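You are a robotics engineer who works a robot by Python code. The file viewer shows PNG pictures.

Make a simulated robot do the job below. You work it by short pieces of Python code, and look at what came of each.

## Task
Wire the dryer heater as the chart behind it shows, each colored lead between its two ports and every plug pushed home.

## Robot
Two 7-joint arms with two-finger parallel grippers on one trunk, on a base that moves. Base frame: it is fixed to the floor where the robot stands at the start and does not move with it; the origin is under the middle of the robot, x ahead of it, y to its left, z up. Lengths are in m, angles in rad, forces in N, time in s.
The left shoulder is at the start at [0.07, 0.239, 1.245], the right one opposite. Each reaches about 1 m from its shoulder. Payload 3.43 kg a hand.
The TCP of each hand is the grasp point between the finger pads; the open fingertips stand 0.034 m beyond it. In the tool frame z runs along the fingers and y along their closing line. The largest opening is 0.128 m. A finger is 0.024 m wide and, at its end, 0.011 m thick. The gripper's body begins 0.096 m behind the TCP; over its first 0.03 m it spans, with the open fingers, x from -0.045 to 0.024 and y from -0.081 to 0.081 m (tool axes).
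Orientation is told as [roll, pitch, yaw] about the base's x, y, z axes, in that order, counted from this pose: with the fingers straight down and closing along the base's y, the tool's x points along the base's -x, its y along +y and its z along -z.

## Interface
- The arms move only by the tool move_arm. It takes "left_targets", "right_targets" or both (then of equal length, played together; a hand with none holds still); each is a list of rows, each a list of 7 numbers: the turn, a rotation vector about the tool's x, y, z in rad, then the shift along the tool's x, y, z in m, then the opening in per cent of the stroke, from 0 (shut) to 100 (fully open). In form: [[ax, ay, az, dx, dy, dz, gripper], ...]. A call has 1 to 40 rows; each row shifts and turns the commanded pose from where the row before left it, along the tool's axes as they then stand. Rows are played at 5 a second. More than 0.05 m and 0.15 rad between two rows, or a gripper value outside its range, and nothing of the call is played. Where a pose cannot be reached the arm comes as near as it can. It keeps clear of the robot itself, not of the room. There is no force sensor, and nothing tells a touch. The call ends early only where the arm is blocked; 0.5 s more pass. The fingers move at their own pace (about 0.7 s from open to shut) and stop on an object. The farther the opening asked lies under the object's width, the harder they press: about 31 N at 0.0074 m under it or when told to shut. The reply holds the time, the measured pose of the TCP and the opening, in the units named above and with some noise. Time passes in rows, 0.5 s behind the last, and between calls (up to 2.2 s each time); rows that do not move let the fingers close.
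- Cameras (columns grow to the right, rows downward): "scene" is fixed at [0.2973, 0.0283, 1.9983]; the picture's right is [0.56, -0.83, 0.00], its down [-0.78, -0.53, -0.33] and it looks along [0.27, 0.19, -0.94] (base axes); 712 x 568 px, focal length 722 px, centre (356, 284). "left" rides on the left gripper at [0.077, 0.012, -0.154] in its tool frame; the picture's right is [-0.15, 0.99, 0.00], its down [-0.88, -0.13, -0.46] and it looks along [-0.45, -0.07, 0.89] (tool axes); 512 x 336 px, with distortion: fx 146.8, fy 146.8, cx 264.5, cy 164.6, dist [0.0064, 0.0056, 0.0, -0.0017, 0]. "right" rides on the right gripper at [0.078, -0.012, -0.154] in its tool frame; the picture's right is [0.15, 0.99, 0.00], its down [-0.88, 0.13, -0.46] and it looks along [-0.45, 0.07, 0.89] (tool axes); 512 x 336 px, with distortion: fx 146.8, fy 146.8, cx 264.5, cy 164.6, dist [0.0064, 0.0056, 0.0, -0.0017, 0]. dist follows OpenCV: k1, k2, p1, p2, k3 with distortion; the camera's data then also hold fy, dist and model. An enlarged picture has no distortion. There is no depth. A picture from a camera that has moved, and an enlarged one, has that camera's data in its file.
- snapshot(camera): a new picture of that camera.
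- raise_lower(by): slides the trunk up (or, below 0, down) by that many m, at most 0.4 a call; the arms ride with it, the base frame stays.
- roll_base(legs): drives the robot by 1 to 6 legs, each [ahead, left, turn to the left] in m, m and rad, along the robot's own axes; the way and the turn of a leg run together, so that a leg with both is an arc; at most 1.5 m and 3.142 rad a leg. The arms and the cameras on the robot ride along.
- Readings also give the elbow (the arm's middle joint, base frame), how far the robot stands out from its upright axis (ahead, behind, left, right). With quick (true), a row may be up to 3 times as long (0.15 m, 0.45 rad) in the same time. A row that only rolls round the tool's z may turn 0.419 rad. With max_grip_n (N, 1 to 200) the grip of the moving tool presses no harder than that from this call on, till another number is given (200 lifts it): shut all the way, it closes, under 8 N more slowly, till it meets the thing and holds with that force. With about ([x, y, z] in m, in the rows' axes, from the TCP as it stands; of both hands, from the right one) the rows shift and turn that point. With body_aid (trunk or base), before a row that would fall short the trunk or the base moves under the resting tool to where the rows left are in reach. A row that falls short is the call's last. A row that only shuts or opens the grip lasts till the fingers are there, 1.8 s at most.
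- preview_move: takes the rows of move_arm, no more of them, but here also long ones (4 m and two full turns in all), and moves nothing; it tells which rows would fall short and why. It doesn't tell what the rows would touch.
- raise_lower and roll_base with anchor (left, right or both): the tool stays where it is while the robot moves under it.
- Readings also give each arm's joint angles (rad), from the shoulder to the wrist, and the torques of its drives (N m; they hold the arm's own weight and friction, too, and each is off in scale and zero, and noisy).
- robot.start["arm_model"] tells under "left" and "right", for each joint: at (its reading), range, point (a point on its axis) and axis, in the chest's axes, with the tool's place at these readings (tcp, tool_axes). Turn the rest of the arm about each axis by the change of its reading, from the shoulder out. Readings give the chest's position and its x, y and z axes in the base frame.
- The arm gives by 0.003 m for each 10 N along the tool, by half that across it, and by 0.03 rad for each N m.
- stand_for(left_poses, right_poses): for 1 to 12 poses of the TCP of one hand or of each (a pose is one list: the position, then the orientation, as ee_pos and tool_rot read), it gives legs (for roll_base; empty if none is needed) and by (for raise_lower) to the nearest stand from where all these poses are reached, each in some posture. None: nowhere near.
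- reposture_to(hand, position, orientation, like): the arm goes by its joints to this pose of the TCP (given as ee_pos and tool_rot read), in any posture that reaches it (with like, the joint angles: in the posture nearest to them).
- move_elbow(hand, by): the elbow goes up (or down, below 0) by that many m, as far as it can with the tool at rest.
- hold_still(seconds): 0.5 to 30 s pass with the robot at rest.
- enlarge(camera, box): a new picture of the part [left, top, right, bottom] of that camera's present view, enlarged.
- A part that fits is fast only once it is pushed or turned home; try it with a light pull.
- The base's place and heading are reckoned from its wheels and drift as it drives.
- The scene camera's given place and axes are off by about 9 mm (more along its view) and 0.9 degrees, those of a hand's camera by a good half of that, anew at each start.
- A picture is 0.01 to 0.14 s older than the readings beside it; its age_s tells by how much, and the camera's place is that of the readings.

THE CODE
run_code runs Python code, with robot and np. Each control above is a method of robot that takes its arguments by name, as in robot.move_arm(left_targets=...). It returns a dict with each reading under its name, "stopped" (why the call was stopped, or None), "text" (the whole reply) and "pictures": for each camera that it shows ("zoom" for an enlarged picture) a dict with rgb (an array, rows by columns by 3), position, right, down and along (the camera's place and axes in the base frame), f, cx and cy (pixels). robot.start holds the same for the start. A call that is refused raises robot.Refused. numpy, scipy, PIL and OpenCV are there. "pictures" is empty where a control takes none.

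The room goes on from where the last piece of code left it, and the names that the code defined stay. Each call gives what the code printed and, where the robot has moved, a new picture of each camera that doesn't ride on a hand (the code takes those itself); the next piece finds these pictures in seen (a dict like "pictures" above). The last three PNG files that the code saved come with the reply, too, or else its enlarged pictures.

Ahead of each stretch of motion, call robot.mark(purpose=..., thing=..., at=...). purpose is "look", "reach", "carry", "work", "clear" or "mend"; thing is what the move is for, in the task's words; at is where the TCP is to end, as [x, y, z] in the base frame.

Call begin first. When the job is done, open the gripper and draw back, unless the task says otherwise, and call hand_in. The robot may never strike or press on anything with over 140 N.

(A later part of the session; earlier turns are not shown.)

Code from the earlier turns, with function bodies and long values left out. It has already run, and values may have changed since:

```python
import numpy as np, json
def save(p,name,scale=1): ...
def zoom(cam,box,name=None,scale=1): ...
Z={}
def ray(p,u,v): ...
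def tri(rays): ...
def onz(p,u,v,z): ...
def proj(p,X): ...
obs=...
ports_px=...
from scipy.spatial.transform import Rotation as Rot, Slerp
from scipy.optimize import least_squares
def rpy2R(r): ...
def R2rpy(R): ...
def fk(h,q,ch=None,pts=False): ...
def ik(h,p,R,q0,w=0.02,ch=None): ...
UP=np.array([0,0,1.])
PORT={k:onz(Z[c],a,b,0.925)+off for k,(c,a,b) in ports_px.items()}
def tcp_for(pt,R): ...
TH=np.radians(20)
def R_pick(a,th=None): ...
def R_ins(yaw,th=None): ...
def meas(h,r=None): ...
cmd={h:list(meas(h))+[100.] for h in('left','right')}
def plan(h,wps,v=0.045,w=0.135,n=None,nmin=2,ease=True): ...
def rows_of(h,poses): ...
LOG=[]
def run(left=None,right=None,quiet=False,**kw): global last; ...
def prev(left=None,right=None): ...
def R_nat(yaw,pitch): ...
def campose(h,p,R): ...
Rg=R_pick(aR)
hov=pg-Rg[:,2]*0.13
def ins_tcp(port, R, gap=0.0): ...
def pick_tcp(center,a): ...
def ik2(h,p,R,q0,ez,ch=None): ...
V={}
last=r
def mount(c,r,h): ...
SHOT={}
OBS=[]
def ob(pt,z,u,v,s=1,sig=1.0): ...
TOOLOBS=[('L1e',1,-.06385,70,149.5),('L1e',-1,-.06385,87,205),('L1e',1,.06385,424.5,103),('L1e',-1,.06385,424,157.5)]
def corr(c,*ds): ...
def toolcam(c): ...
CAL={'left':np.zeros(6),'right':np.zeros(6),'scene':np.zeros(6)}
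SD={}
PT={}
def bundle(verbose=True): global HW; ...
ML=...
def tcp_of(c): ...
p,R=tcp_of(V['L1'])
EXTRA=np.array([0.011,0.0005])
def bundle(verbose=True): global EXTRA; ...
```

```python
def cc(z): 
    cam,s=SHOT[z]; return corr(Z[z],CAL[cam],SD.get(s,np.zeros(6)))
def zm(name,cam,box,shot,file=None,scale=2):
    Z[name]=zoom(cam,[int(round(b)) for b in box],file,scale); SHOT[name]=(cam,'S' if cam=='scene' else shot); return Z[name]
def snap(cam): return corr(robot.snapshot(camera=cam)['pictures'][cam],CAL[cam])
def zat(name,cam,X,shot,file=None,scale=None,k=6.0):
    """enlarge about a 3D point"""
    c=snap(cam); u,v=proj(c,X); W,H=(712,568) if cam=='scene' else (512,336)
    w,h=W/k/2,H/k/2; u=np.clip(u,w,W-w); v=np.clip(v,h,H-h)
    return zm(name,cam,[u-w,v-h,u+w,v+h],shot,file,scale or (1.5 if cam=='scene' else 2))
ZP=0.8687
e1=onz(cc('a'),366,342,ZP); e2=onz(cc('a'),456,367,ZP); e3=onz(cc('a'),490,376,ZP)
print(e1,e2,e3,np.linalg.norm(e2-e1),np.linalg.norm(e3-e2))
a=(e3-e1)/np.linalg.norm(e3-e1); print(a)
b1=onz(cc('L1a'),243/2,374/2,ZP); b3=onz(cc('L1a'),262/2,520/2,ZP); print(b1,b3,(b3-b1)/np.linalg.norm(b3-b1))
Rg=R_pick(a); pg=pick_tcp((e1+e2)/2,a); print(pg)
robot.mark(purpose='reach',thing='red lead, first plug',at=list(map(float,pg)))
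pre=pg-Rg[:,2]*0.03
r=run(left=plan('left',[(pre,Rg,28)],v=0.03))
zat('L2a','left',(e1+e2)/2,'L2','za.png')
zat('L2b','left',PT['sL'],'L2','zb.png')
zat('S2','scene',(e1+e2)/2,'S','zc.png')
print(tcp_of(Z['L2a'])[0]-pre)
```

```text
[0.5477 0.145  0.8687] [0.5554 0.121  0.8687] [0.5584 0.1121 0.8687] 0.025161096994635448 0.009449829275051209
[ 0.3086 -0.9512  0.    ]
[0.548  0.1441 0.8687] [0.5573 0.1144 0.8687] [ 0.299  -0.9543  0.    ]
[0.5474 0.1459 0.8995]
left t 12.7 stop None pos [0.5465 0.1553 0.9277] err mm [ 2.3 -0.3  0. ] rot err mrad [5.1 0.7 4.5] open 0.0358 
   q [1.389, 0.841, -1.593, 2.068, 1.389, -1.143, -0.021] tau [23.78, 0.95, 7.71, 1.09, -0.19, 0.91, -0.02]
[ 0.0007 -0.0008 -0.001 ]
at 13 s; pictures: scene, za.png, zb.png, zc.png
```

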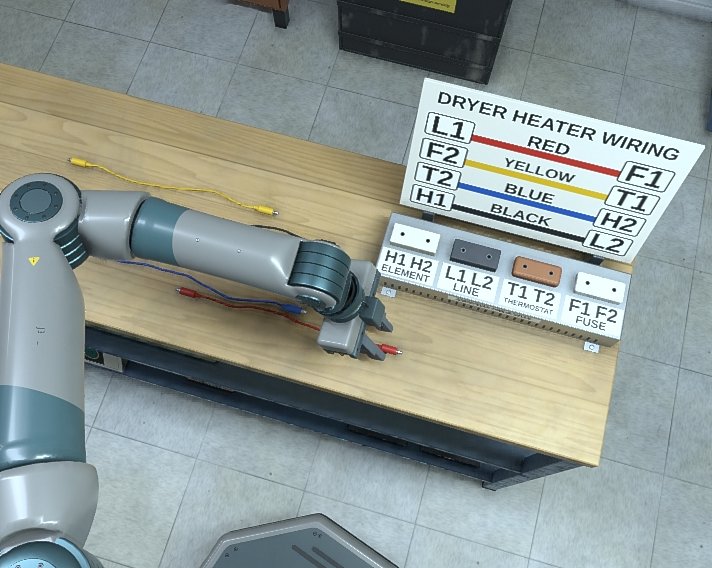

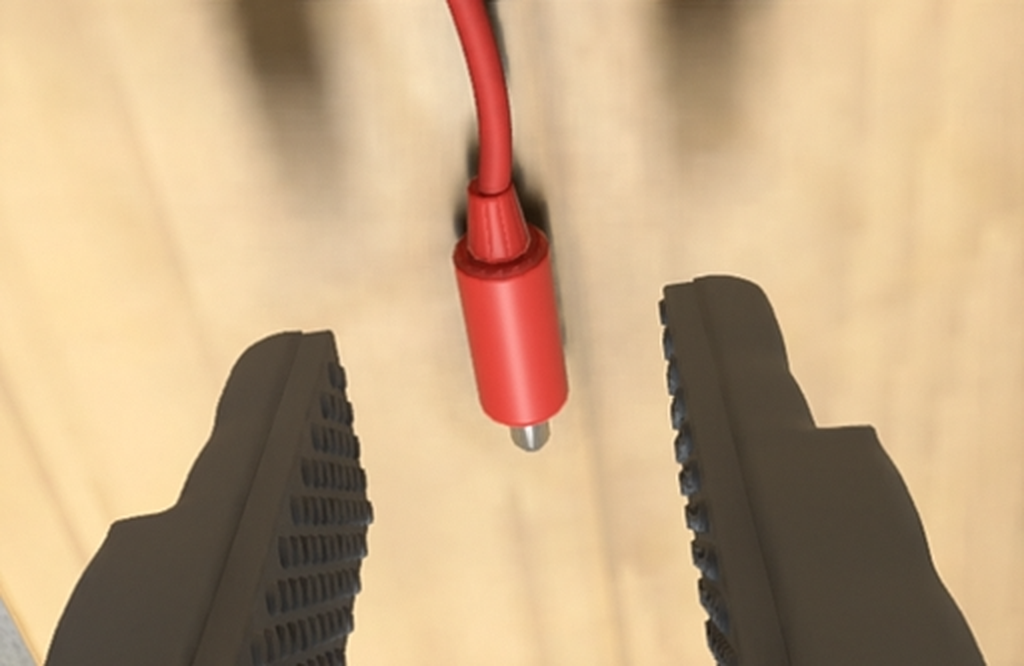

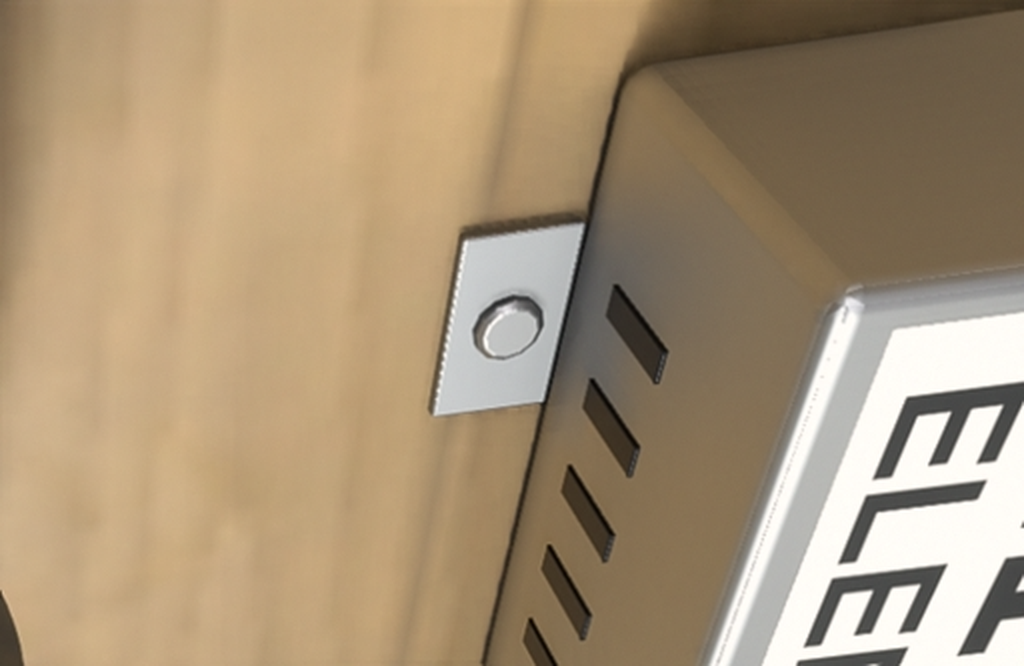

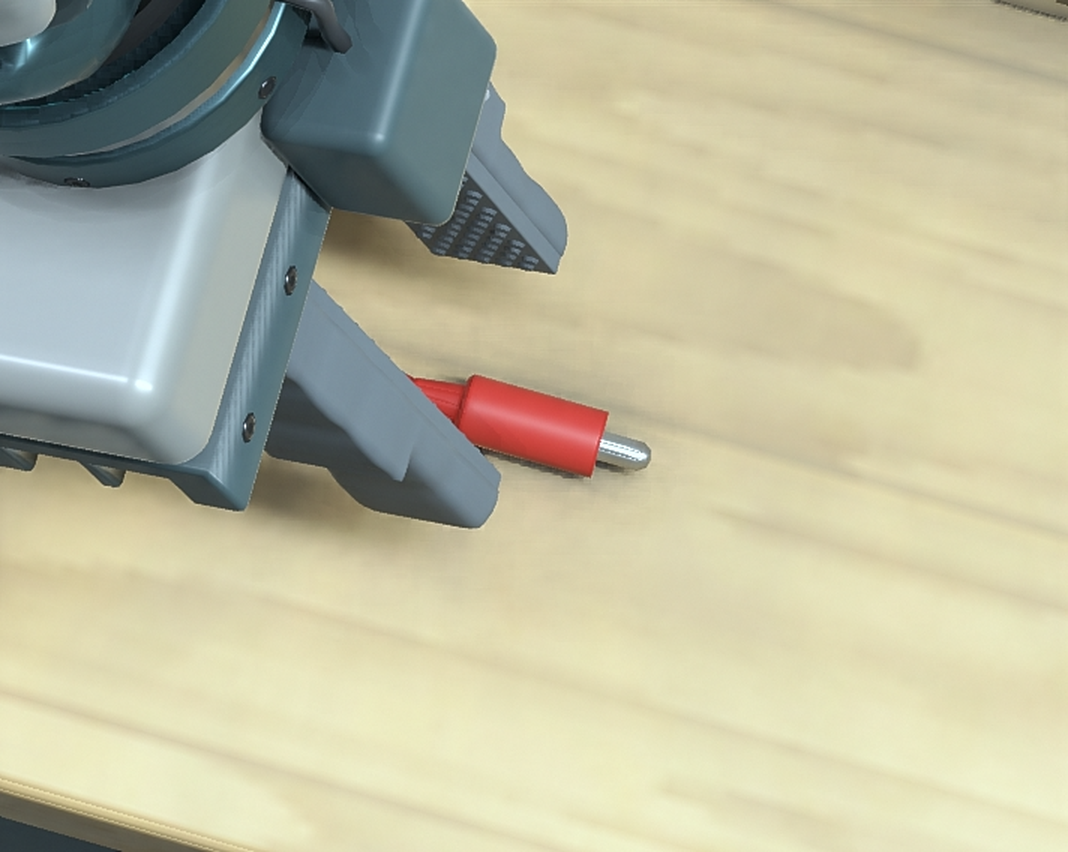

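```python
ob('sL','L2b',507,330,2);ob('Hfl','L2b',893,329,2);ob('p_redRtip','L2a',530,432,2,1.5)
ob('p_redRrear','L2a',501,251,2,1.0);ob('p_redRrear','a',366,342,1,1.5);ob('p_redRrear','L1a',243,373,2,1.0)
TOOLOBS+= [('L2a',1,-.0179,331/2,330/2),('L2a',1,.0179,665/2,286/2)]
bundle()
c=cc('L2a'); p,R=tcp_of(corr(Z['L2a'],np.zeros(6)))
# true camera = given*CAL ; tool pose from given camera
X=p+R@np.array([-EXTRA[0],0.0179+EXTRA[1],0.034]); print('fingertip in scene',proj(cc('S2'),X)*1.5,'seen 556,272')
for k in('p_redR','p_redRrear','p_redRtip'): print(k,PT[k],R.T@(PT[k]-p))
```

```text
left [ 1.8  0.7  1.8 -5.5  1.9 -6.7] +- [0.4 0.5 1.  1.5 1.6 1.8]
right [ 3.4  0.5 -1.3 -3.7  3.1 -7.8] +- [1.6 1.2 1.3 2.3 1.9 1.6]
scene [  0.7   2.    0.3 -10.7   2.3   6.2] +- [3.3 4.2 2.  3.6 2.7 1.7]
ex [0.0112 0.0012] cost 25.935537808344055 247
L0 [ 0.1  0.1 -0.1 -0.5 -0.4 -0.2]
L1 [-0.  -0.2  0.2  0.6  0.2 -0.1]
L2 [-0.   0.2 -0.2 -0.5  0.2 -0.2]
R0 [ 0.   0.   0.1 -0.2 -0.3 -0.2]
R2 [ 0.  -0.  -0.1  0.1  0.5 -0.1]
F1 [ 0.7994 -0.073   0.9297] [0.9 1.3 1. ]
F2 [ 0.8121 -0.1129  0.9297] [1.  1.4 1. ]
H1 [0.7084 0.2119 0.9297] [0.7 0.9 1. ]
H2 [0.721  0.172  0.9297] [0.7 0.9 1. ]
L1 [0.7385 0.117  0.9297] [0.7 1.  1. ]
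L2 [0.7513 0.0771 0.9297] [0.8 1.1 1. ]
T1 [0.769  0.0221 0.9297] [0.8 1.1 1. ]
T2 [ 0.7817 -0.0178  0.9297] [0.9 1.2 1. ]
p_blackL [0.5364 0.6434 0.8683] [1.  1.1 1.1]
p_blackRtip [0.6525 0.2989 0.8684] [0.7 0.8 1.1]
p_blueL [0.4185 0.6267 0.8685] [1.  1.  1.1]
p_blueR [0.5217 0.2994 0.8684] [0.7 0.8 1.1]
p_redL [0.4478 0.4607 0.8685] [0.8 0.9 1.1]
p_redR [0.5516 0.1327 0.8684] [0.5 0.9 1.1]
p_redRrear [0.5481 0.1447 0.8684] [0.5 0.9 1.1]
p_redRtip [0.5575 0.1144 0.8683] [0.5 0.9 1.1]
p_yelR [0.6396 0.4412 0.8684] [1.1 1.  1.1]
tool res [ 0.9471 -0.6603  0.7798 -3.1699 -0.619  -1.11   -0.443   1.9974 -0.6522  0.622   0.3049  0.2792]
fingertip in scene [562.6458 278.3331] seen 556,272
p_redR [0.5516 0.1327 0.8684] [-0.002  -0.0006  0.0626]
p_redRrear [0.5481 0.1447 0.8684] [ 0.0098 -0.0002  0.0585]
p_redRtip [0.5575 0.1144 0.8683] [-0.02   -0.0007  0.0693]
at 13 s; pictures: none, as the robot has not moved
```

```python
CROSS=[('S2','L2a',-1,.0179,556/1.5,272/1.5)]
def bundle(verbose=True):
    global EXTRA
    pts=sorted({o[0] for o in OBS}); shots=sorted(({SHOT[o[1]][1] for o in OBS}|{SHOT[o[i]][1] for o in CROSS for i in(0,1)})-{'S'})
    for k in pts:
        if k not in PT:
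            rs=[ray(Z[z],u,v) for p,z,u,v,s in OBS if p==k]; PT[k]=tri(rs)[0] if len(rs)>1 else rs[0][0]+rs[0][1]*.3
    x0=np.r_[CAL['left'],CAL['right'],CAL['scene'],EXTRA,np.concatenate([SD.get(s,np.zeros(6)) for s in shots]),np.concatenate([PT[k] for k in pts])]
    def un(x):
        return dict(left=x[:6],right=x[6:12],scene=x[12:18]),x[18:20],{s:x[20+6*i:26+6*i] for i,s in enumerate(shots)},{k:x[20+6*len(shots)+3*i:23+6*len(shots)+3*i] for i,k in enumerate(pts)}
    zs=sorted({o[1] for o in OBS}|{o[0] for o in CROSS})
    def f(x):
        C,ex,S,P=un(x); r=[]
        cams={z:corr(Z[z],S.get(SHOT[z][1],np.zeros(6)),C[SHOT[z][0]]) for z in zs}
        for k,z,u,v,sg in OBS: r+=list((proj(cams[z],P[k])-[u,v])/sg)
        for z,sx,y,u,v in TOOLOBS: r+=list((proj(corr(toolcam(Z[z]),C['left']),[sx*ex[0],y+np.sign(y)*ex[1],.034])-[u,v])/2.0)
        for z,zl,sx,y,u,v in CROSS:
            p,R=tcp_of(corr(Z[zl],S[SHOT[zl][1]])); r+=list((proj(cams[z],p+R@np.array([sx*ex[0],y+np.sign(y)*ex[1],.034]))-[u,v])/1.0)
        r+=[(ex[0]-.011)/.002,ex[1]/.001]
        for h in('left','right'): r+=list(C[h]/[.003,.003,.003,.006,.006,.006])
        r+=list(C['scene']/[.006,.006,.009,.01,.01,.01])
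        for s in shots: r+=list(S[s]/[.0005,.0005,.0005,.0015,.0015,.0015])
        z=np.array([P[k][2] for k in pts if k.startswith('p_')]); r+=list((z-z.mean())/.0004)
        z=np.array([P[k][2] for k in PORT]); r+=list((z-z.mean())/.0001)
        z=np.array([P[k][2] for k in pts if k[0] in'HLTF' and len(k)==3]); r+=list((z-z.mean())/.0001)
        return np.array(r)
    s=least_squares(f,x0,loss='soft_l1',f_scale=2,x_scale=1e-3)
    C,EXTRA,S,P=un(s.x); CAL.update(C); SD.update(S); PT.update(P)
    cov=np.linalg.inv(s.jac.T@s.jac); sd=un(np.sqrt(np.diag(cov)))
    if verbose:
        for h in C: print(h,np.round(C[h]*1e3,1),'+-',np.round(sd[0][h]*1e3,1))
        print('ex',EXTRA,'cost',s.cost,len(s.fun))
        for k in S: print(k,np.round(S[k]*1e3,1))
        for k in pts:
            if k in PORT or k.startswith('p_'): print(k,P[k],np.round(sd[3][k]*1e3,1))
        for i,o in enumerate(OBS):
            e=s.fun[2*i:2*i+2]*o[4]
            if np.linalg.norm(e)>2: print('big',o,e)
        n=2*len(OBS)+2*len(TOOLOBS)
        print('tool res',s.fun[2*len(OBS):n]*2.0,'cross',s.fun[n:n+2*len(CROSS)])
def cc(z): 
    cam,s=SHOT[z]; return corr(Z[z],SD.get(s,np.zeros(6)),CAL[cam])
def tool(z): return tcp_of(corr(Z[z],SD.get(SHOT[z][1],np.zeros(6))))
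bundle()
p,R=tool('L2a')
for k in('p_redR','p_redRrear','p_redRtip'): print(k,PT[k],R.T@(PT[k]-p))
print(p)
```

```text
left [ 1.9  0.7  3.  -5.5  1.1 -6.1] +- [0.4 0.5 0.8 1.7 1.7 2. ]
right [ 2.3 -0.4 -2.4 -3.6  2.3 -7.5] +- [1.5 1.1 1.3 2.5 2.1 1.7]
scene [ 2.1  3.8 -0.3 -9.8  2.1  6.7] +- [3.1 4.2 2.1 3.7 2.7 1.8]
ex [0.0111 0.0011] cost 27.033799496017853 249
L0 [ 0.1  0.1 -0.2 -0.4 -0.7 -0.2]
L1 [-0.  -0.2  0.2  0.5  0.5 -0.1]
L2 [ 0.   0.3 -0.3 -0.6  0.3 -0.4]
R0 [ 0.1  0.1  0.2 -0.5 -0.7 -0.2]
R2 [-0.  -0.1 -0.3  0.3  0.8 -0.2]
F1 [ 0.7997 -0.0745  0.9286] [0.9 0.9 0.8]
F2 [ 0.8124 -0.1145  0.9287] [1.  1.  0.8]
H1 [0.7088 0.2107 0.9287] [0.6 0.6 0.8]
H2 [0.7214 0.1708 0.9287] [0.6 0.6 0.8]
L1 [0.7389 0.1157 0.9287] [0.7 0.7 0.8]
L2 [0.7517 0.0758 0.9286] [0.7 0.7 0.8]
T1 [0.7694 0.0206 0.9287] [0.8 0.8 0.8]
T2 [ 0.782  -0.0193  0.9287] [0.8 0.8 0.8]
p_blackL [0.5369 0.6431 0.8672] [1.  1.1 0.9]
p_blackRtip [0.6529 0.2979 0.8672] [0.6 0.6 0.9]
p_blueL [0.4188 0.6264 0.8673] [1.  1.1 0.9]
p_blueR [0.522  0.2986 0.8672] [0.7 0.6 0.9]
p_redL [0.448  0.4601 0.8673] [0.9 0.9 0.9]
p_redR [0.5518 0.1315 0.8673] [0.5 0.6 0.9]
p_redRrear [0.5483 0.1435 0.8672] [0.5 0.6 0.9]
p_redRtip [0.5576 0.1132 0.8671] [0.5 0.6 0.9]
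p_yelR [0.6401 0.4405 0.8672] [1. 1. 1.]
big ('Hfl', 'pH', 49.0, 397.0, 1.0) [-0.1904 -2.166 ]
tool res [ 0.5549 -0.4094  0.2879 -3.4599  0.5659 -1.3109  0.738   1.2726 -0.2552  0.7567  0.9434  0.2669] cross [0.1005 0.7742]
p_redR [0.5518 0.1315 0.8673] [-0.0025 -0.0008  0.0646]
p_redRrear [0.5483 0.1435 0.8672] [ 0.0093 -0.0005  0.0604]
p_redRtip [0.5576 0.1132 0.8671] [-0.0205 -0.0009  0.0713]
[0.5449 0.1548 0.9272]
at 13 s; pictures: none, as the robot has not moved
```

```python
ZP=0.8672
def rel(h,dp,R=None,g=None):
    return (cmd[h][0]+np.array(dp),cmd[h][1] if R is None else R,cmd[h][2] if g is None else g)
tgt=pick_tcp(PT['p_redR'],a); d=tgt-p; print(tgt,d)
ps=plan('left',[rel('left',d)],v=0.015)
r=run(left=ps+[ps[-1],(ps[-1][0],ps[-1][1],0.)])
zat('L3a','left',PT['p_redR'],'L3','za.png')
zat('S3','scene',PT['p_redR'],'S','zc.png')
p,R=tool('L3a'); print(p,p-tgt,Rot.from_matrix(R@Rg.T).as_rotvec())
```

```text
[0.5476 0.1444 0.8981] [ 0.0027 -0.0104 -0.0291]
left t 14.3 stop None pos [0.5468 0.1452 0.8987] err mm [-0.1 -0.   0.1] rot err mrad [5.1 0.7 4.5] open 0.0113 
   q [1.339, 0.81, -1.609, 2.039, 1.332, -1.114, -0.01] tau [24.59, 0.03, 7.2, 1.65, -0.09, 0.81, 0.0]
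[0.5461 0.1439 0.8975] [-0.0016 -0.0005 -0.0006] [ 0.005  -0.0007  0.0021]
at 14 s; pictures: scene, za.png, zc.png
```

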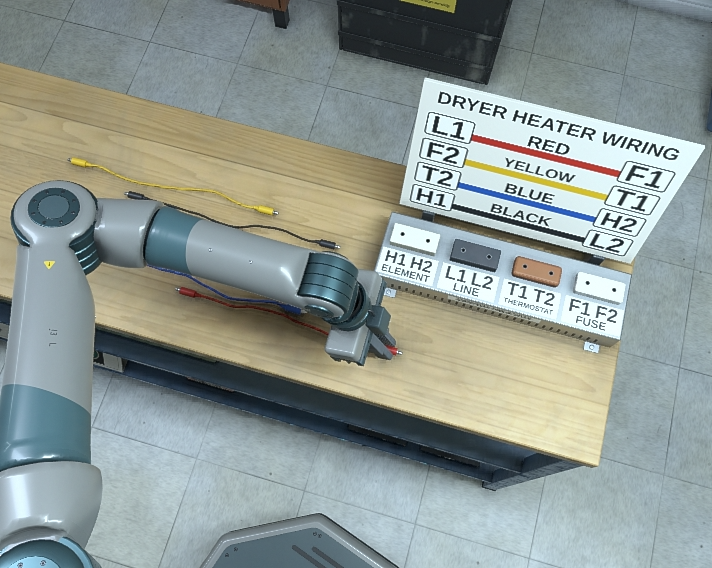

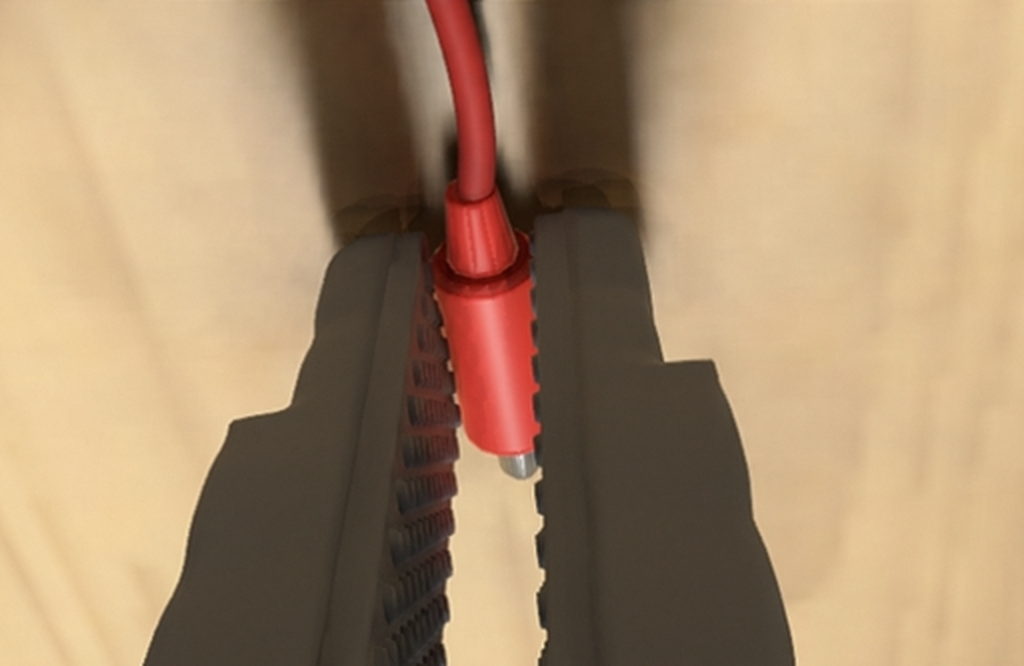

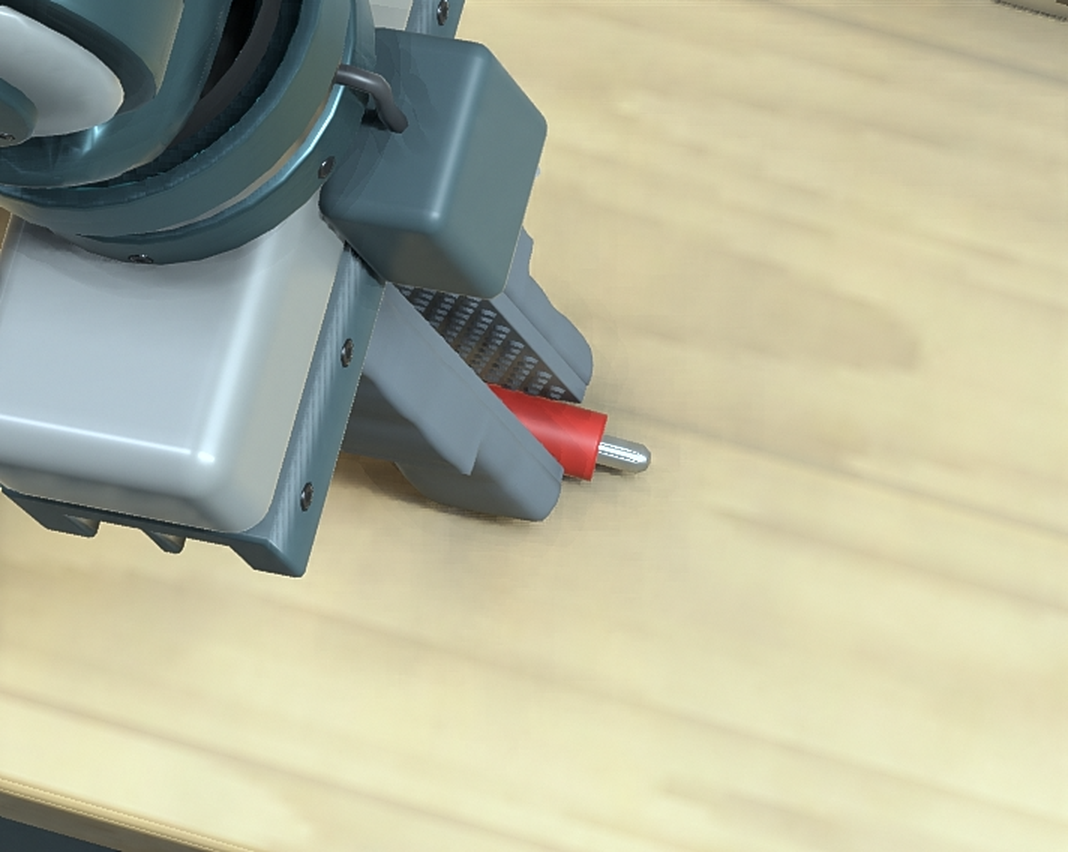

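```python
for k in PORT: PORT[k]=PT[k].copy()
row=PORT['F2']-PORT['H1']; ang=np.arctan2(row[0],-row[1]); print(np.degrees(ang))
F=np.array([np.cos(ang),np.sin(ang),0]); L=np.array([-np.sin(ang),np.cos(ang),0])
O=PORT['F2']*[1,1,0]
def W(f,l,z): return O+f*F+l*L+z*UP
def TF(X): X=np.asarray(X); return np.stack([(X-O)@F,(X-O)@L,X[...,2]],-1)
A_T=np.array([-np.cos(TH),0,np.sin(TH)]); D_T=np.array([np.sin(TH),0,np.cos(TH)])
SH_T=A_T*0.026+D_T*0.0308
def by_plug(sh,R,g=0.): return (np.array(sh)-R@SH_T,R,g)
import itertools
def boxpts(x,y,z,n=3): return np.array(list(itertools.product(np.linspace(*x,n),np.linspace(*y,n+2),np.linspace(*z,n))))
BODY=np.r_[boxpts((-.03,.03),(-.085,.085),(-.17,-.096)),boxpts((-.05,0),(-.03,.03),(-.17,-.096)),boxpts((.05,.105),(-.035,.05),(-.19,-.145)),boxpts((-.045,.045),(-.045,.045),(-.29,-.17))]
FING=boxpts((-.012,.012),(-.02,.02),(-.09,.034))
def clear(ps):
    for nm,B in(('body',BODY),('fing',FING)):
        out=[]
        for p,R,g in ps:
            X=TF(p+B@R.T); h=np.full(len(X),0.861)
            inb=(X[:,0]>-.085)&(X[:,0]<.04)&(X[:,1]>-.03)&(X[:,1]<.375); h[inb]=0.911
            inb=(abs(X[:,0])<.02)&(X[:,1]>-.02)&(X[:,1]<.362); h[inb]=0.929
            out.append(int(round((X[:,2]-h).min()*1e3)))
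        print(nm,out)
def slerp(Ra,Rb,s): return Slerp([0,1],Rot.from_matrix([Ra,Rb]))(s).as_matrix()
def simq(ps):
    q=np.array(last['left_joint angles']); ch=[np.array(last['chest position']),np.array(last['chest axes']).T]
    for p,R,g in ps: q,e=ik('left',p,R,q,ch=ch)
    print('q end',np.round(q,2),round(e,4),'elbow',fk('left',q,ch,True)[2][3])
Ri=R_ins(np.radians(8))
lF1=TF(PORT['F1'])[1]; print(TF(PT['p_redR']),TF(PT['p_redL']),lF1)
Rc=cmd['left'][1]
wps=[by_plug(W(-.178,lF1+.235,.90),slerp(Rc,Ri,.08)),by_plug(W(-.195,lF1+.12,.935),slerp(Rc,Ri,.45)),by_plug(W(-.165,lF1+.025,.96),slerp(Rc,Ri,.8)),by_plug(W(-.06,lF1,.968),Ri),by_plug(W(0,lF1,.9287+.027),Ri)]
ps=plan('left',wps,v=0.035,w=0.12); print(len(ps)); clear(ps); simq(ps); prev(ps)
```

```text
17.65274674702208
[-0.1737  0.3135  0.8673] [-0.1729  0.6581  0.8673] 0.04193998018938241
22
body [127, 145, 154, 159, 164, 164, 162, 158, 155, 153, 151, 149, 147, 145, 142, 136, 131, 126, 121, 117, 110, 107]
fing [12, 31, 41, 49, 55, 60, 63, 66, 70, 74, 78, 83, 88, 92, 96, 99, 102, 105, 59, 58, 33, 30]
q end [ 1.75 -0.2  -2.37  1.46  0.61 -1.33 -0.82] 0.0 elbow [0.485  0.1302 1.2918]
every row is in reach
at 14 s; pictures: scene
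```

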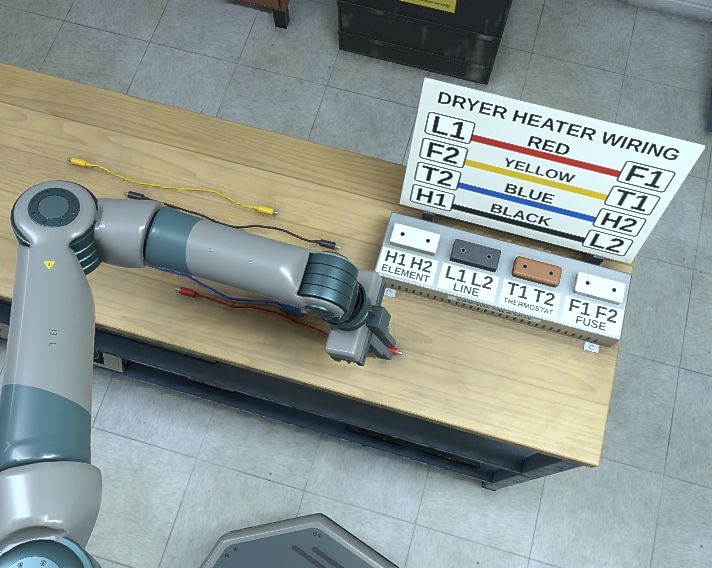

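```python
robot.mark(purpose='carry',thing='red lead, first plug to F1',at=list(map(float,ps[-1][0])))
r=run(left=ps)
def look(tag,X,scene=True):
    zat(tag+'l','left',X,'L'+tag,'za.png')
    zat(tag+'r','right',X,'R'+tag,'zb.png')
    if scene: zat(tag+'s','scene',X,'S','zc.png')
    p,R=tool(tag+'l'); print('tool',p,'vs cmd',np.round((p-cmd['left'][0])*1e3,1),np.round(Rot.from_matrix(R@cmd['left'][1].T).as_rotvec()*1e3,1))
look('4',PORT['F1']+UP*0.015)
```

```text
left t 20.0 stop None pos [ 0.7694 -0.0788  0.9809] err mm [ 0.3  0.1 -0.8] rot err mrad [-2.1  2.5 -3.7] open 0.0106 
   q [1.618, -0.091, -2.159, 1.468, 0.454, -1.442, -0.995] tau [30.51, -0.76, 6.22, -2.21, -0.95, -0.27, -0.09]
tool [ 0.769  -0.0792  0.9804] vs cmd [-0.1 -0.3 -1.3] [ 0.1  0.1 -3.6]
at 20 s; pictures: scene, za.png, zb.png, zc.png
```

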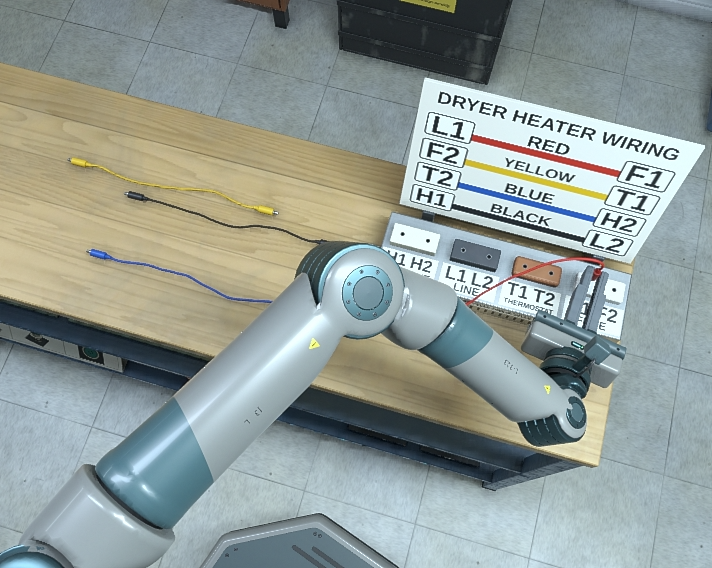

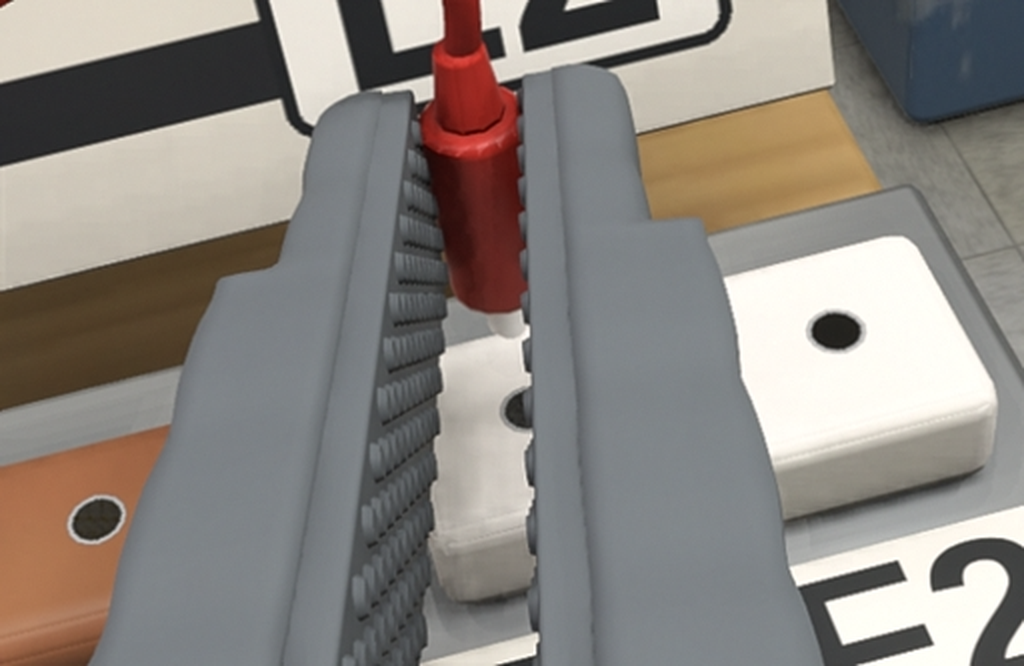

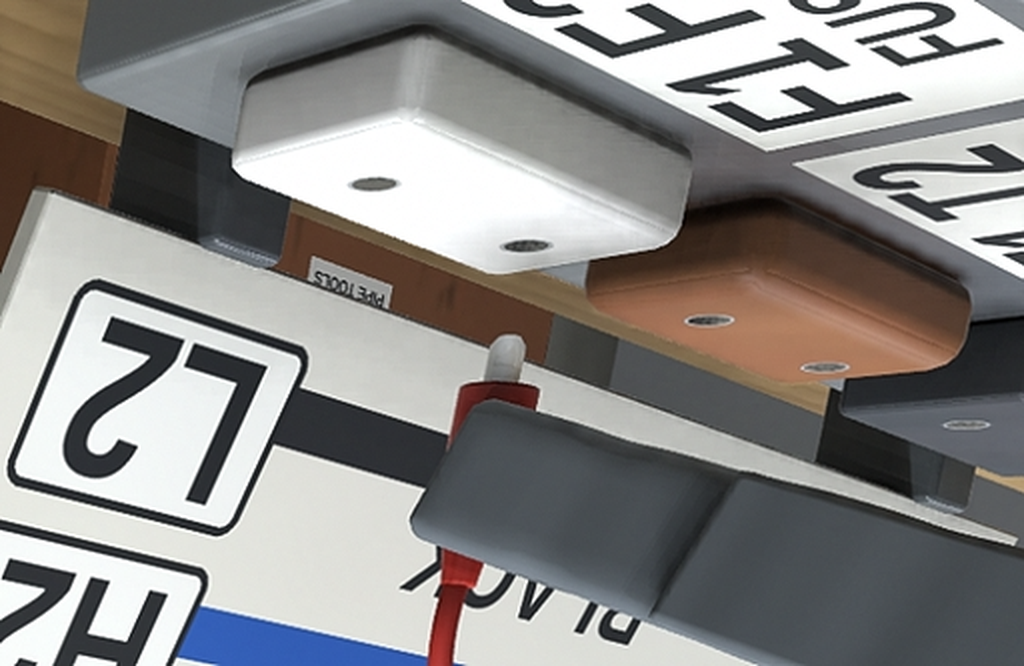

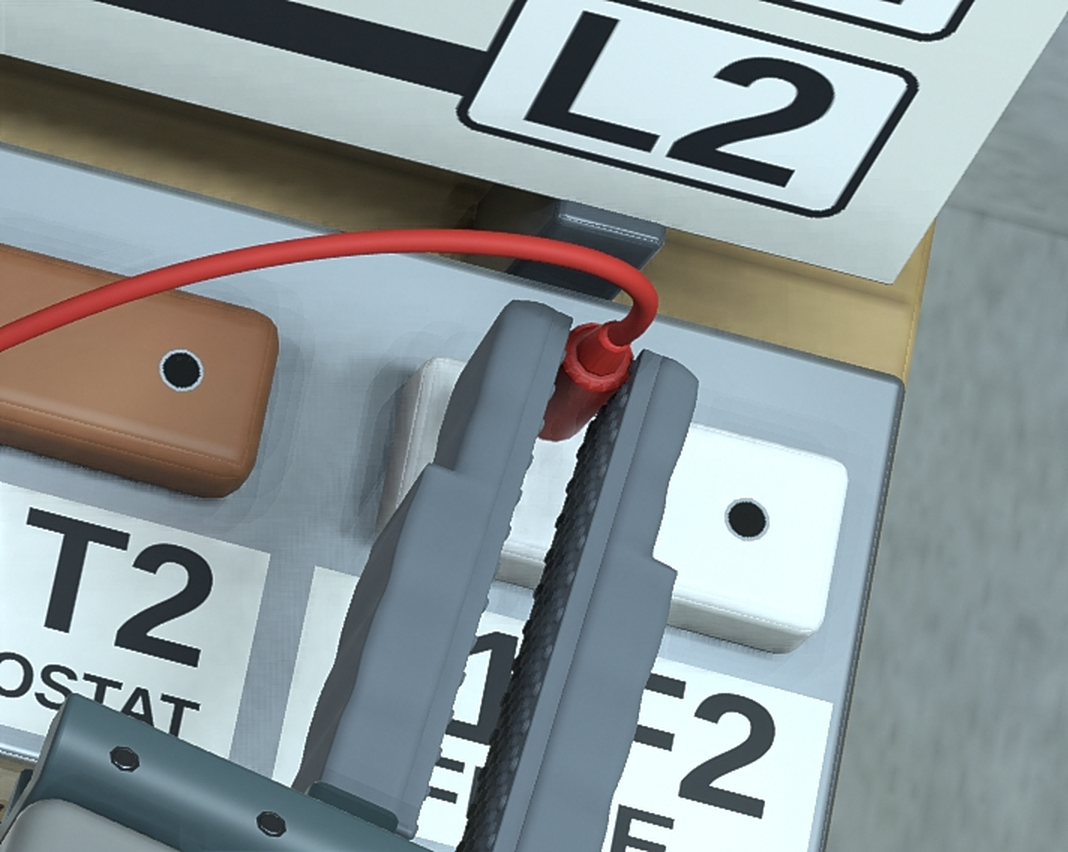

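```python
ob('F2','4l',836,331,2,.5);ob('T2','4l',96,519,2,.5)
for k,uv in dict(F2=(375,184),F1=(526,246),T2=(709,321),T1=(824,368),L2=(966,425)).items(): ob(k,'4r',*uv,2,.5)
ob('t4tip','4l',508,318,2,1);ob('t4tip','4r',507,352,2,1)
ob('t4rear','4l',470,121,2,1);ob('t4rear','4s',597,359,1.5,1)
ob('t4boot','4l',459,50,2,1.5);ob('t4boot','4r',457,583,2,1.5)
TOOLOBS+=[('4l',1,-.0053,412/2,91/2),('4l',1,.0053,523/2,73/2)]
CROSS+=[('4s','4l',1,-.0053,573/1.5,318/1.5),('4s','4l',1,.0053,643/1.5,350/1.5)]
bundle()
for k in PORT: PORT[k]=PT[k].copy()
p,R=tool('4l')
for k in('t4tip','t4rear','t4boot'): print(k,np.round((PT[k]-PORT['F1'])*1e3,1),'tool',np.round(R.T@(PT[k]-p)*1e3,1))
print('nominal tip sphere',(SH_T+A_T*0.0067)*1e3,'rear',(SH_T-A_T*0.025)*1e3)
```

```text
left [ 2.   0.4  3.5 -5.4  0.7 -7.3] +- [0.4 0.4 0.5 1.6 1.6 1.6]
right [ 1.5 -1.7 -2.8 -3.7  2.7 -7.6] +- [1.  0.9 1.  2.3 1.7 1.5]
scene [  2.1   1.8  -1.4 -11.7   2.3   6.5] +- [2.8 3.7 1.5 3.2 2.3 1.4]
ex [0.0113 0.001 ] cost 31.954310003006395 295
L0 [ 0.1  0.  -0.2 -0.1 -0.5  0.2]
L1 [ 0.  -0.2  0.2  0.3  0.6  0.1]
L2 [ 0.   0.3 -0.2 -0.6  0.3 -0.5]
L4 [-0.1 -0.1 -0.2  0.2 -0.3 -0.6]
R0 [ 0.1  0.2  0.2 -1.  -1.1  0. ]
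R2 [-0.5 -0.  -0.2 -0.   0.8 -0.1]
R4 [ 0.4 -0.2 -0.1  0.8  0.4 -0.3]
F1 [ 0.8004 -0.0752  0.9276] [0.6 0.5 0.5]
F2 [ 0.8131 -0.1153  0.9276] [0.6 0.5 0.5]
H1 [0.7093 0.2106 0.9276] [0.4 0.4 0.5]
H2 [0.7219 0.1705 0.9276] [0.4 0.4 0.5]
L1 [0.7394 0.1154 0.9276] [0.5 0.4 0.5]
L2 [0.7522 0.0754 0.9276] [0.5 0.4 0.5]
T1 [0.77   0.0201 0.9276] [0.5 0.5 0.5]
T2 [ 0.7827 -0.0198  0.9277] [0.5 0.5 0.5]
p_blackL [0.5368 0.6434 0.8662] [0.9 1.  0.7]
p_blackRtip [0.653  0.2978 0.8663] [0.6 0.5 0.7]
p_blueL [0.4185 0.6266 0.8664] [0.9 1.  0.7]
p_blueR [0.522  0.2984 0.8663] [0.6 0.6 0.7]
p_redL [0.4478 0.4602 0.8664] [0.8 0.9 0.7]
p_redR [0.5519 0.1312 0.8663] [0.5 0.5 0.7]
p_redRrear [0.5484 0.1432 0.8663] [0.4 0.5 0.7]
p_redRtip [0.5578 0.1128 0.8662] [0.5 0.4 0.6]
p_yelR [0.6402 0.4405 0.8663] [1.  0.9 0.7]
big ('Hfl', 'pH', 49.0, 397.0, 1.0) [-0.0473 -2.0566]
tool res [ 0.2557 -0.4179  0.3318 -2.2586  0.5283 -0.9522  0.6473  2.9391 -0.208   0.8963  0.2613  0.6939 -0.0646  0.2459  0.0518  1.8725] cross [-0.1131  0.6424 -0.0022  0.0968  0.5849 -0.752 ]
t4tip [-0.2  0.4 18.3] tool [-21.9  -0.   41.5]
t4rear [-0.4  0.4 50.5] tool [ 8.3 -0.  30.4]
t4boot [ 0.7  0.5 59.6] tool [17.3  0.1 28.3]
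nominal tip sphere [-20.1937   0.      40.1266] rear [ 9.5945  0.     29.2846]
at 20 s; pictures: none, as the robot has not moved
```

```python
robot.mark(purpose='work',thing='push the red plug into F1',at=list(map(float,cmd['left'][0]+[0,0,-0.026])))
r=run(left=plan('left',[rel('left',[0.0002,-0.0004,-0.016])],v=0.008))
look('5',PORT['F1']+UP*0.015,scene=False)
```

```text
left t 21.1 stop None pos [ 0.7697 -0.078   0.9647] err mm [ 0.4  1.3 -1. ] rot err mrad [ 0.2  0.8 -0.1] open 0.0106 
   q [1.59, -0.099, -2.169, 1.443, 0.436, -1.438, -0.986] tau [30.07, -1.98, 5.86, -1.83, -1.16, 0.04, -0.02]
tool [ 0.7691 -0.0788  0.9655] vs cmd [-0.3  0.4 -0.2] [1.1 0.5 0.6]
at 21 s; pictures: scene, za.png, zb.png
```

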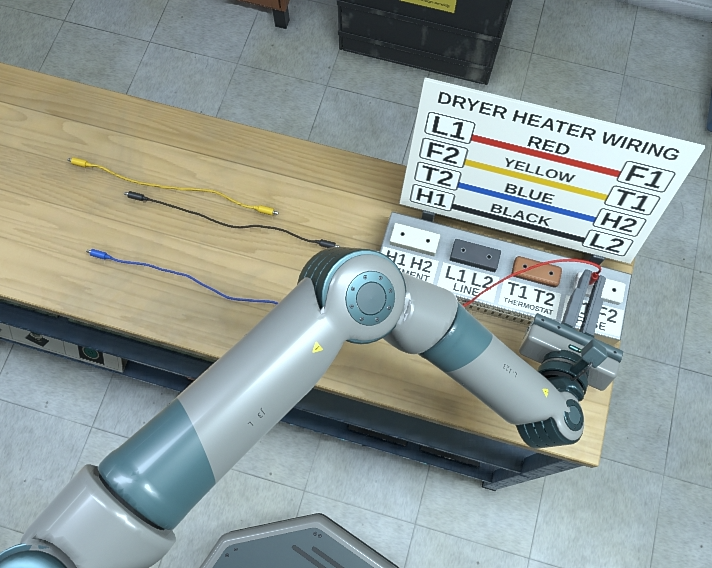

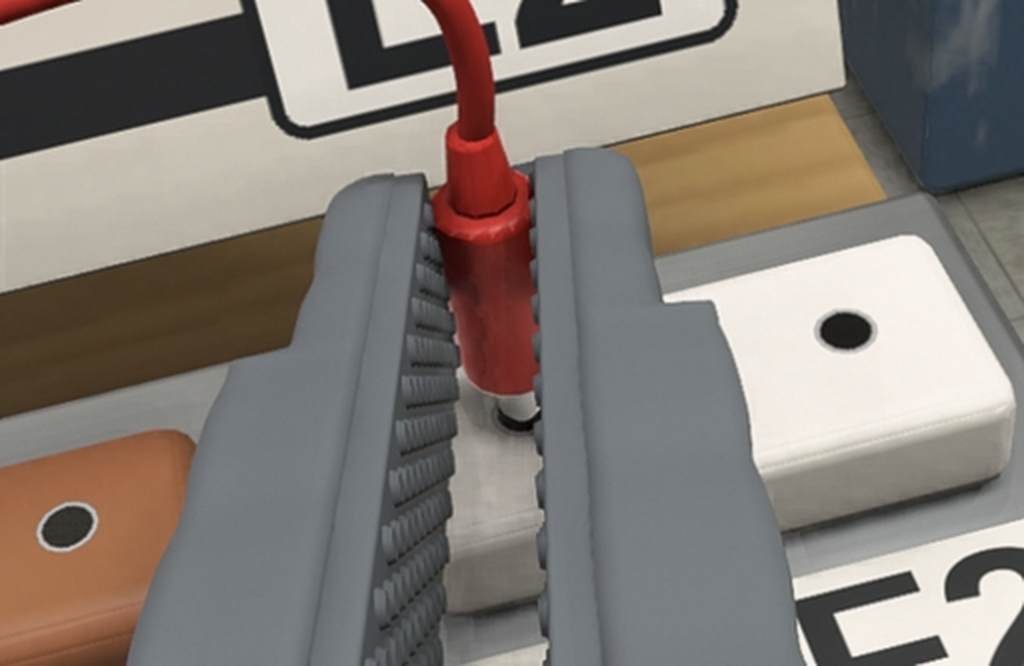

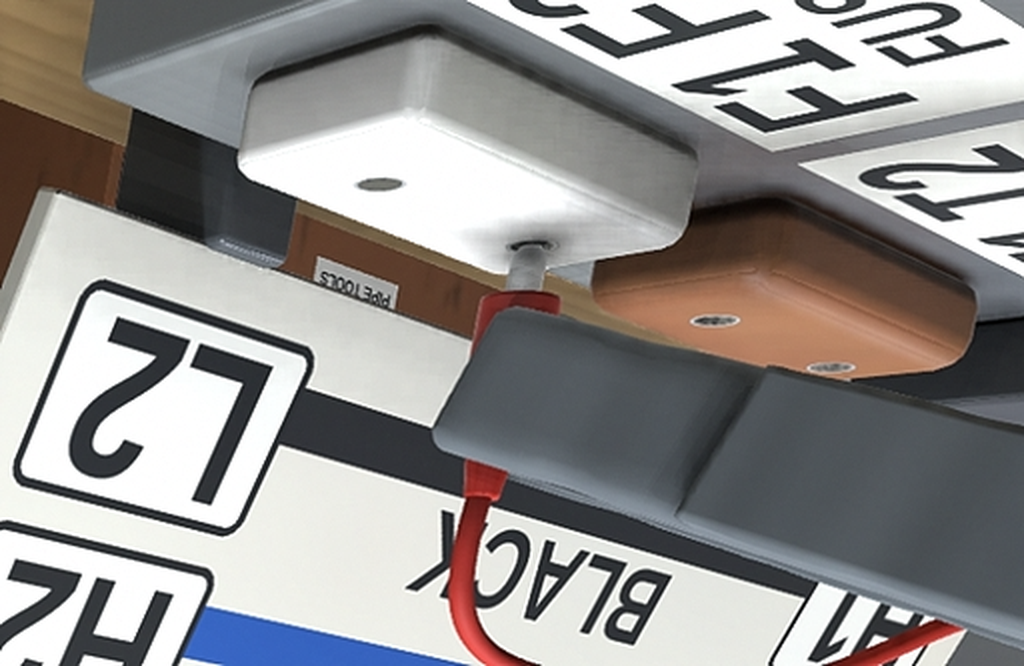

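```python
r=run(left=plan('left',[rel('left',[0,0,-0.0125])],v=0.004))
look('6',PORT['F1']+UP*0.015,scene=False)
```

```text
left t 22.2 stop None pos [ 0.7701 -0.08    0.9588] err mm [ 0.8 -0.7  5.6] rot err mrad [ -0.2 -19.5   1.5] open 0.0106 
   q [1.573, -0.105, -2.182, 1.429, 0.408, -1.445, -0.97] tau [21.37, -2.38, 2.66, -0.28, 1.22, 1.57, -0.03]
tool [ 0.7684 -0.0789  0.9594] vs cmd [-1.   0.3  6.2] [  1.6 -19.3   0.4]
at 22 s; pictures: scene, za.png, zb.png
```

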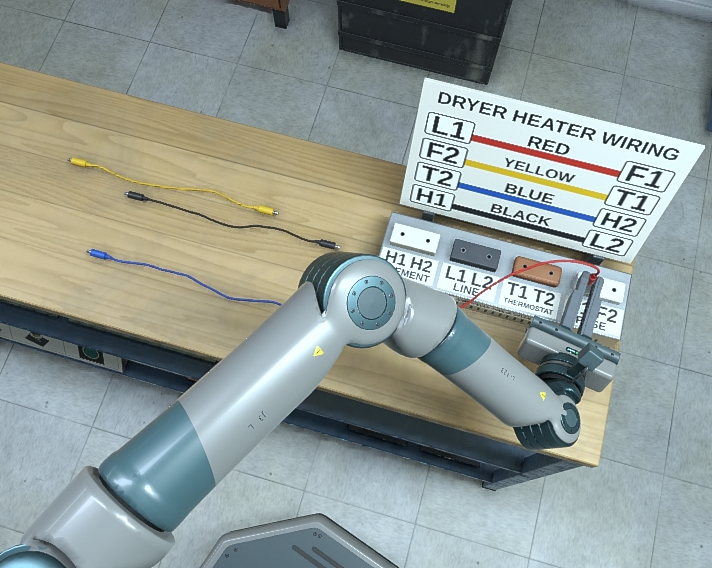

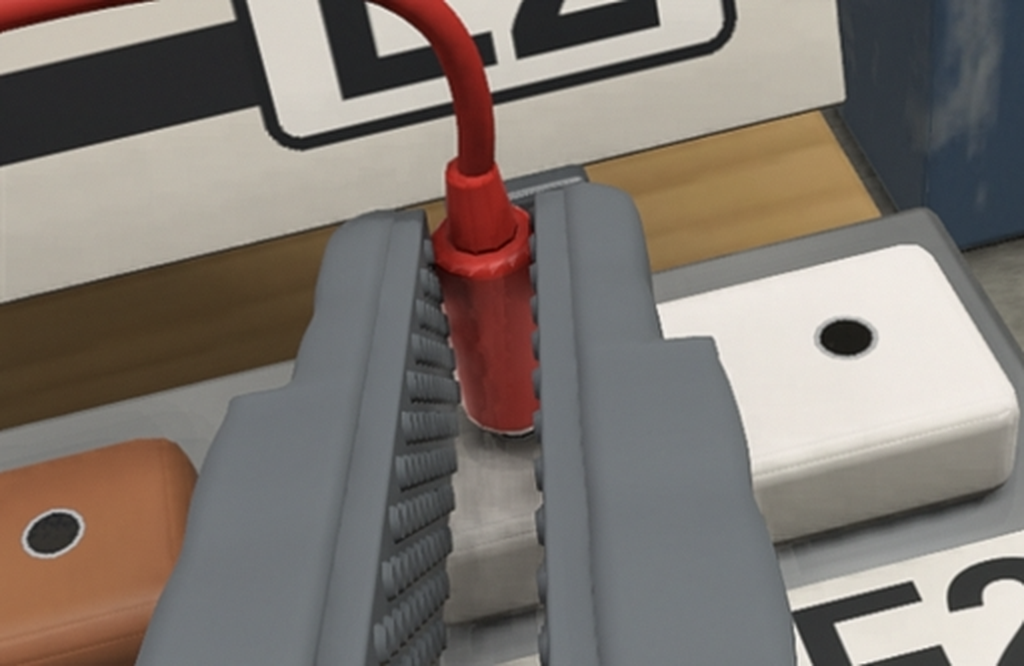

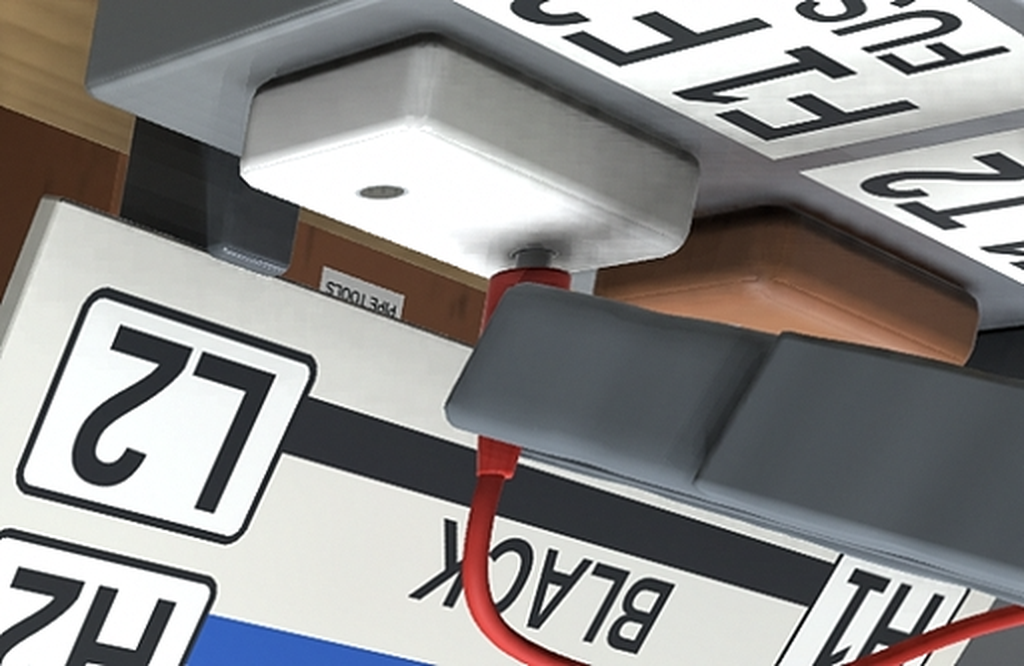

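```python
def press(dz,pitch=0.,dxy=(0,0),n=3):
    p,R,g=cmd['left']; ax=R[:,1]; Q=Rot.from_rotvec(ax*pitch).as_matrix()
    piv=p+R@SH_T; R2=Q@R; p2=piv+np.array([dxy[0],dxy[1],-dz])-R2@SH_T
    return plan('left',[(p2,R2,g)],n=n)
def force(r,r0):
    # rough tip force from the change of the drive torques
    q=np.array(r['left_joint angles']); ch=[np.array(r['chest position']),np.array(r['chest axes']).T]
    def tip(q): p,R=fk('left',q,ch); return p+R@SH_T
    J=np.array([(tip(q+1e-4*e)-tip(q))/1e-4 for e in np.eye(7)])
    dt=np.array(r['left_joint torques'])-np.array(r0['left_joint torques']); w=np.array([1,1,1,1,3,3,3.])
    return np.linalg.lstsq(J*w[:,None],dt*w,rcond=None)[0]
r0=LOG[-2]; print(force(last,r0), cmd['left'][1][:,1])
sgn=np.sign(cmd['left'][1][1,1])
r=run(left=press(0.006,0.022*sgn))
print(force(last,r0))
look('7',PORT['F1']+UP*0.015,scene=False)
```

```text
[  0.2653   0.1658 -11.6455] [ 0.1392 -0.9903  0.    ]
left t 23.0 stop None pos [ 0.7695 -0.0798  0.9558] err mm [-0.4 -0.6  7.9] rot err mrad [  5.8 -26.7   2.6] open 0.0106 
   q [1.566, -0.108, -2.176, 1.417, 0.421, -1.433, -0.984] tau [19.16, -2.79, 2.98, -0.26, 1.44, 2.45, -0.04]
[  2.9948  -1.8452 -15.463 ]
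tool [ 0.7683 -0.0799  0.9553] vs cmd [-1.6 -0.7  7.4] [  7.7 -25.8   2. ]
at 23 s; pictures: scene, za.png, zb.png
```

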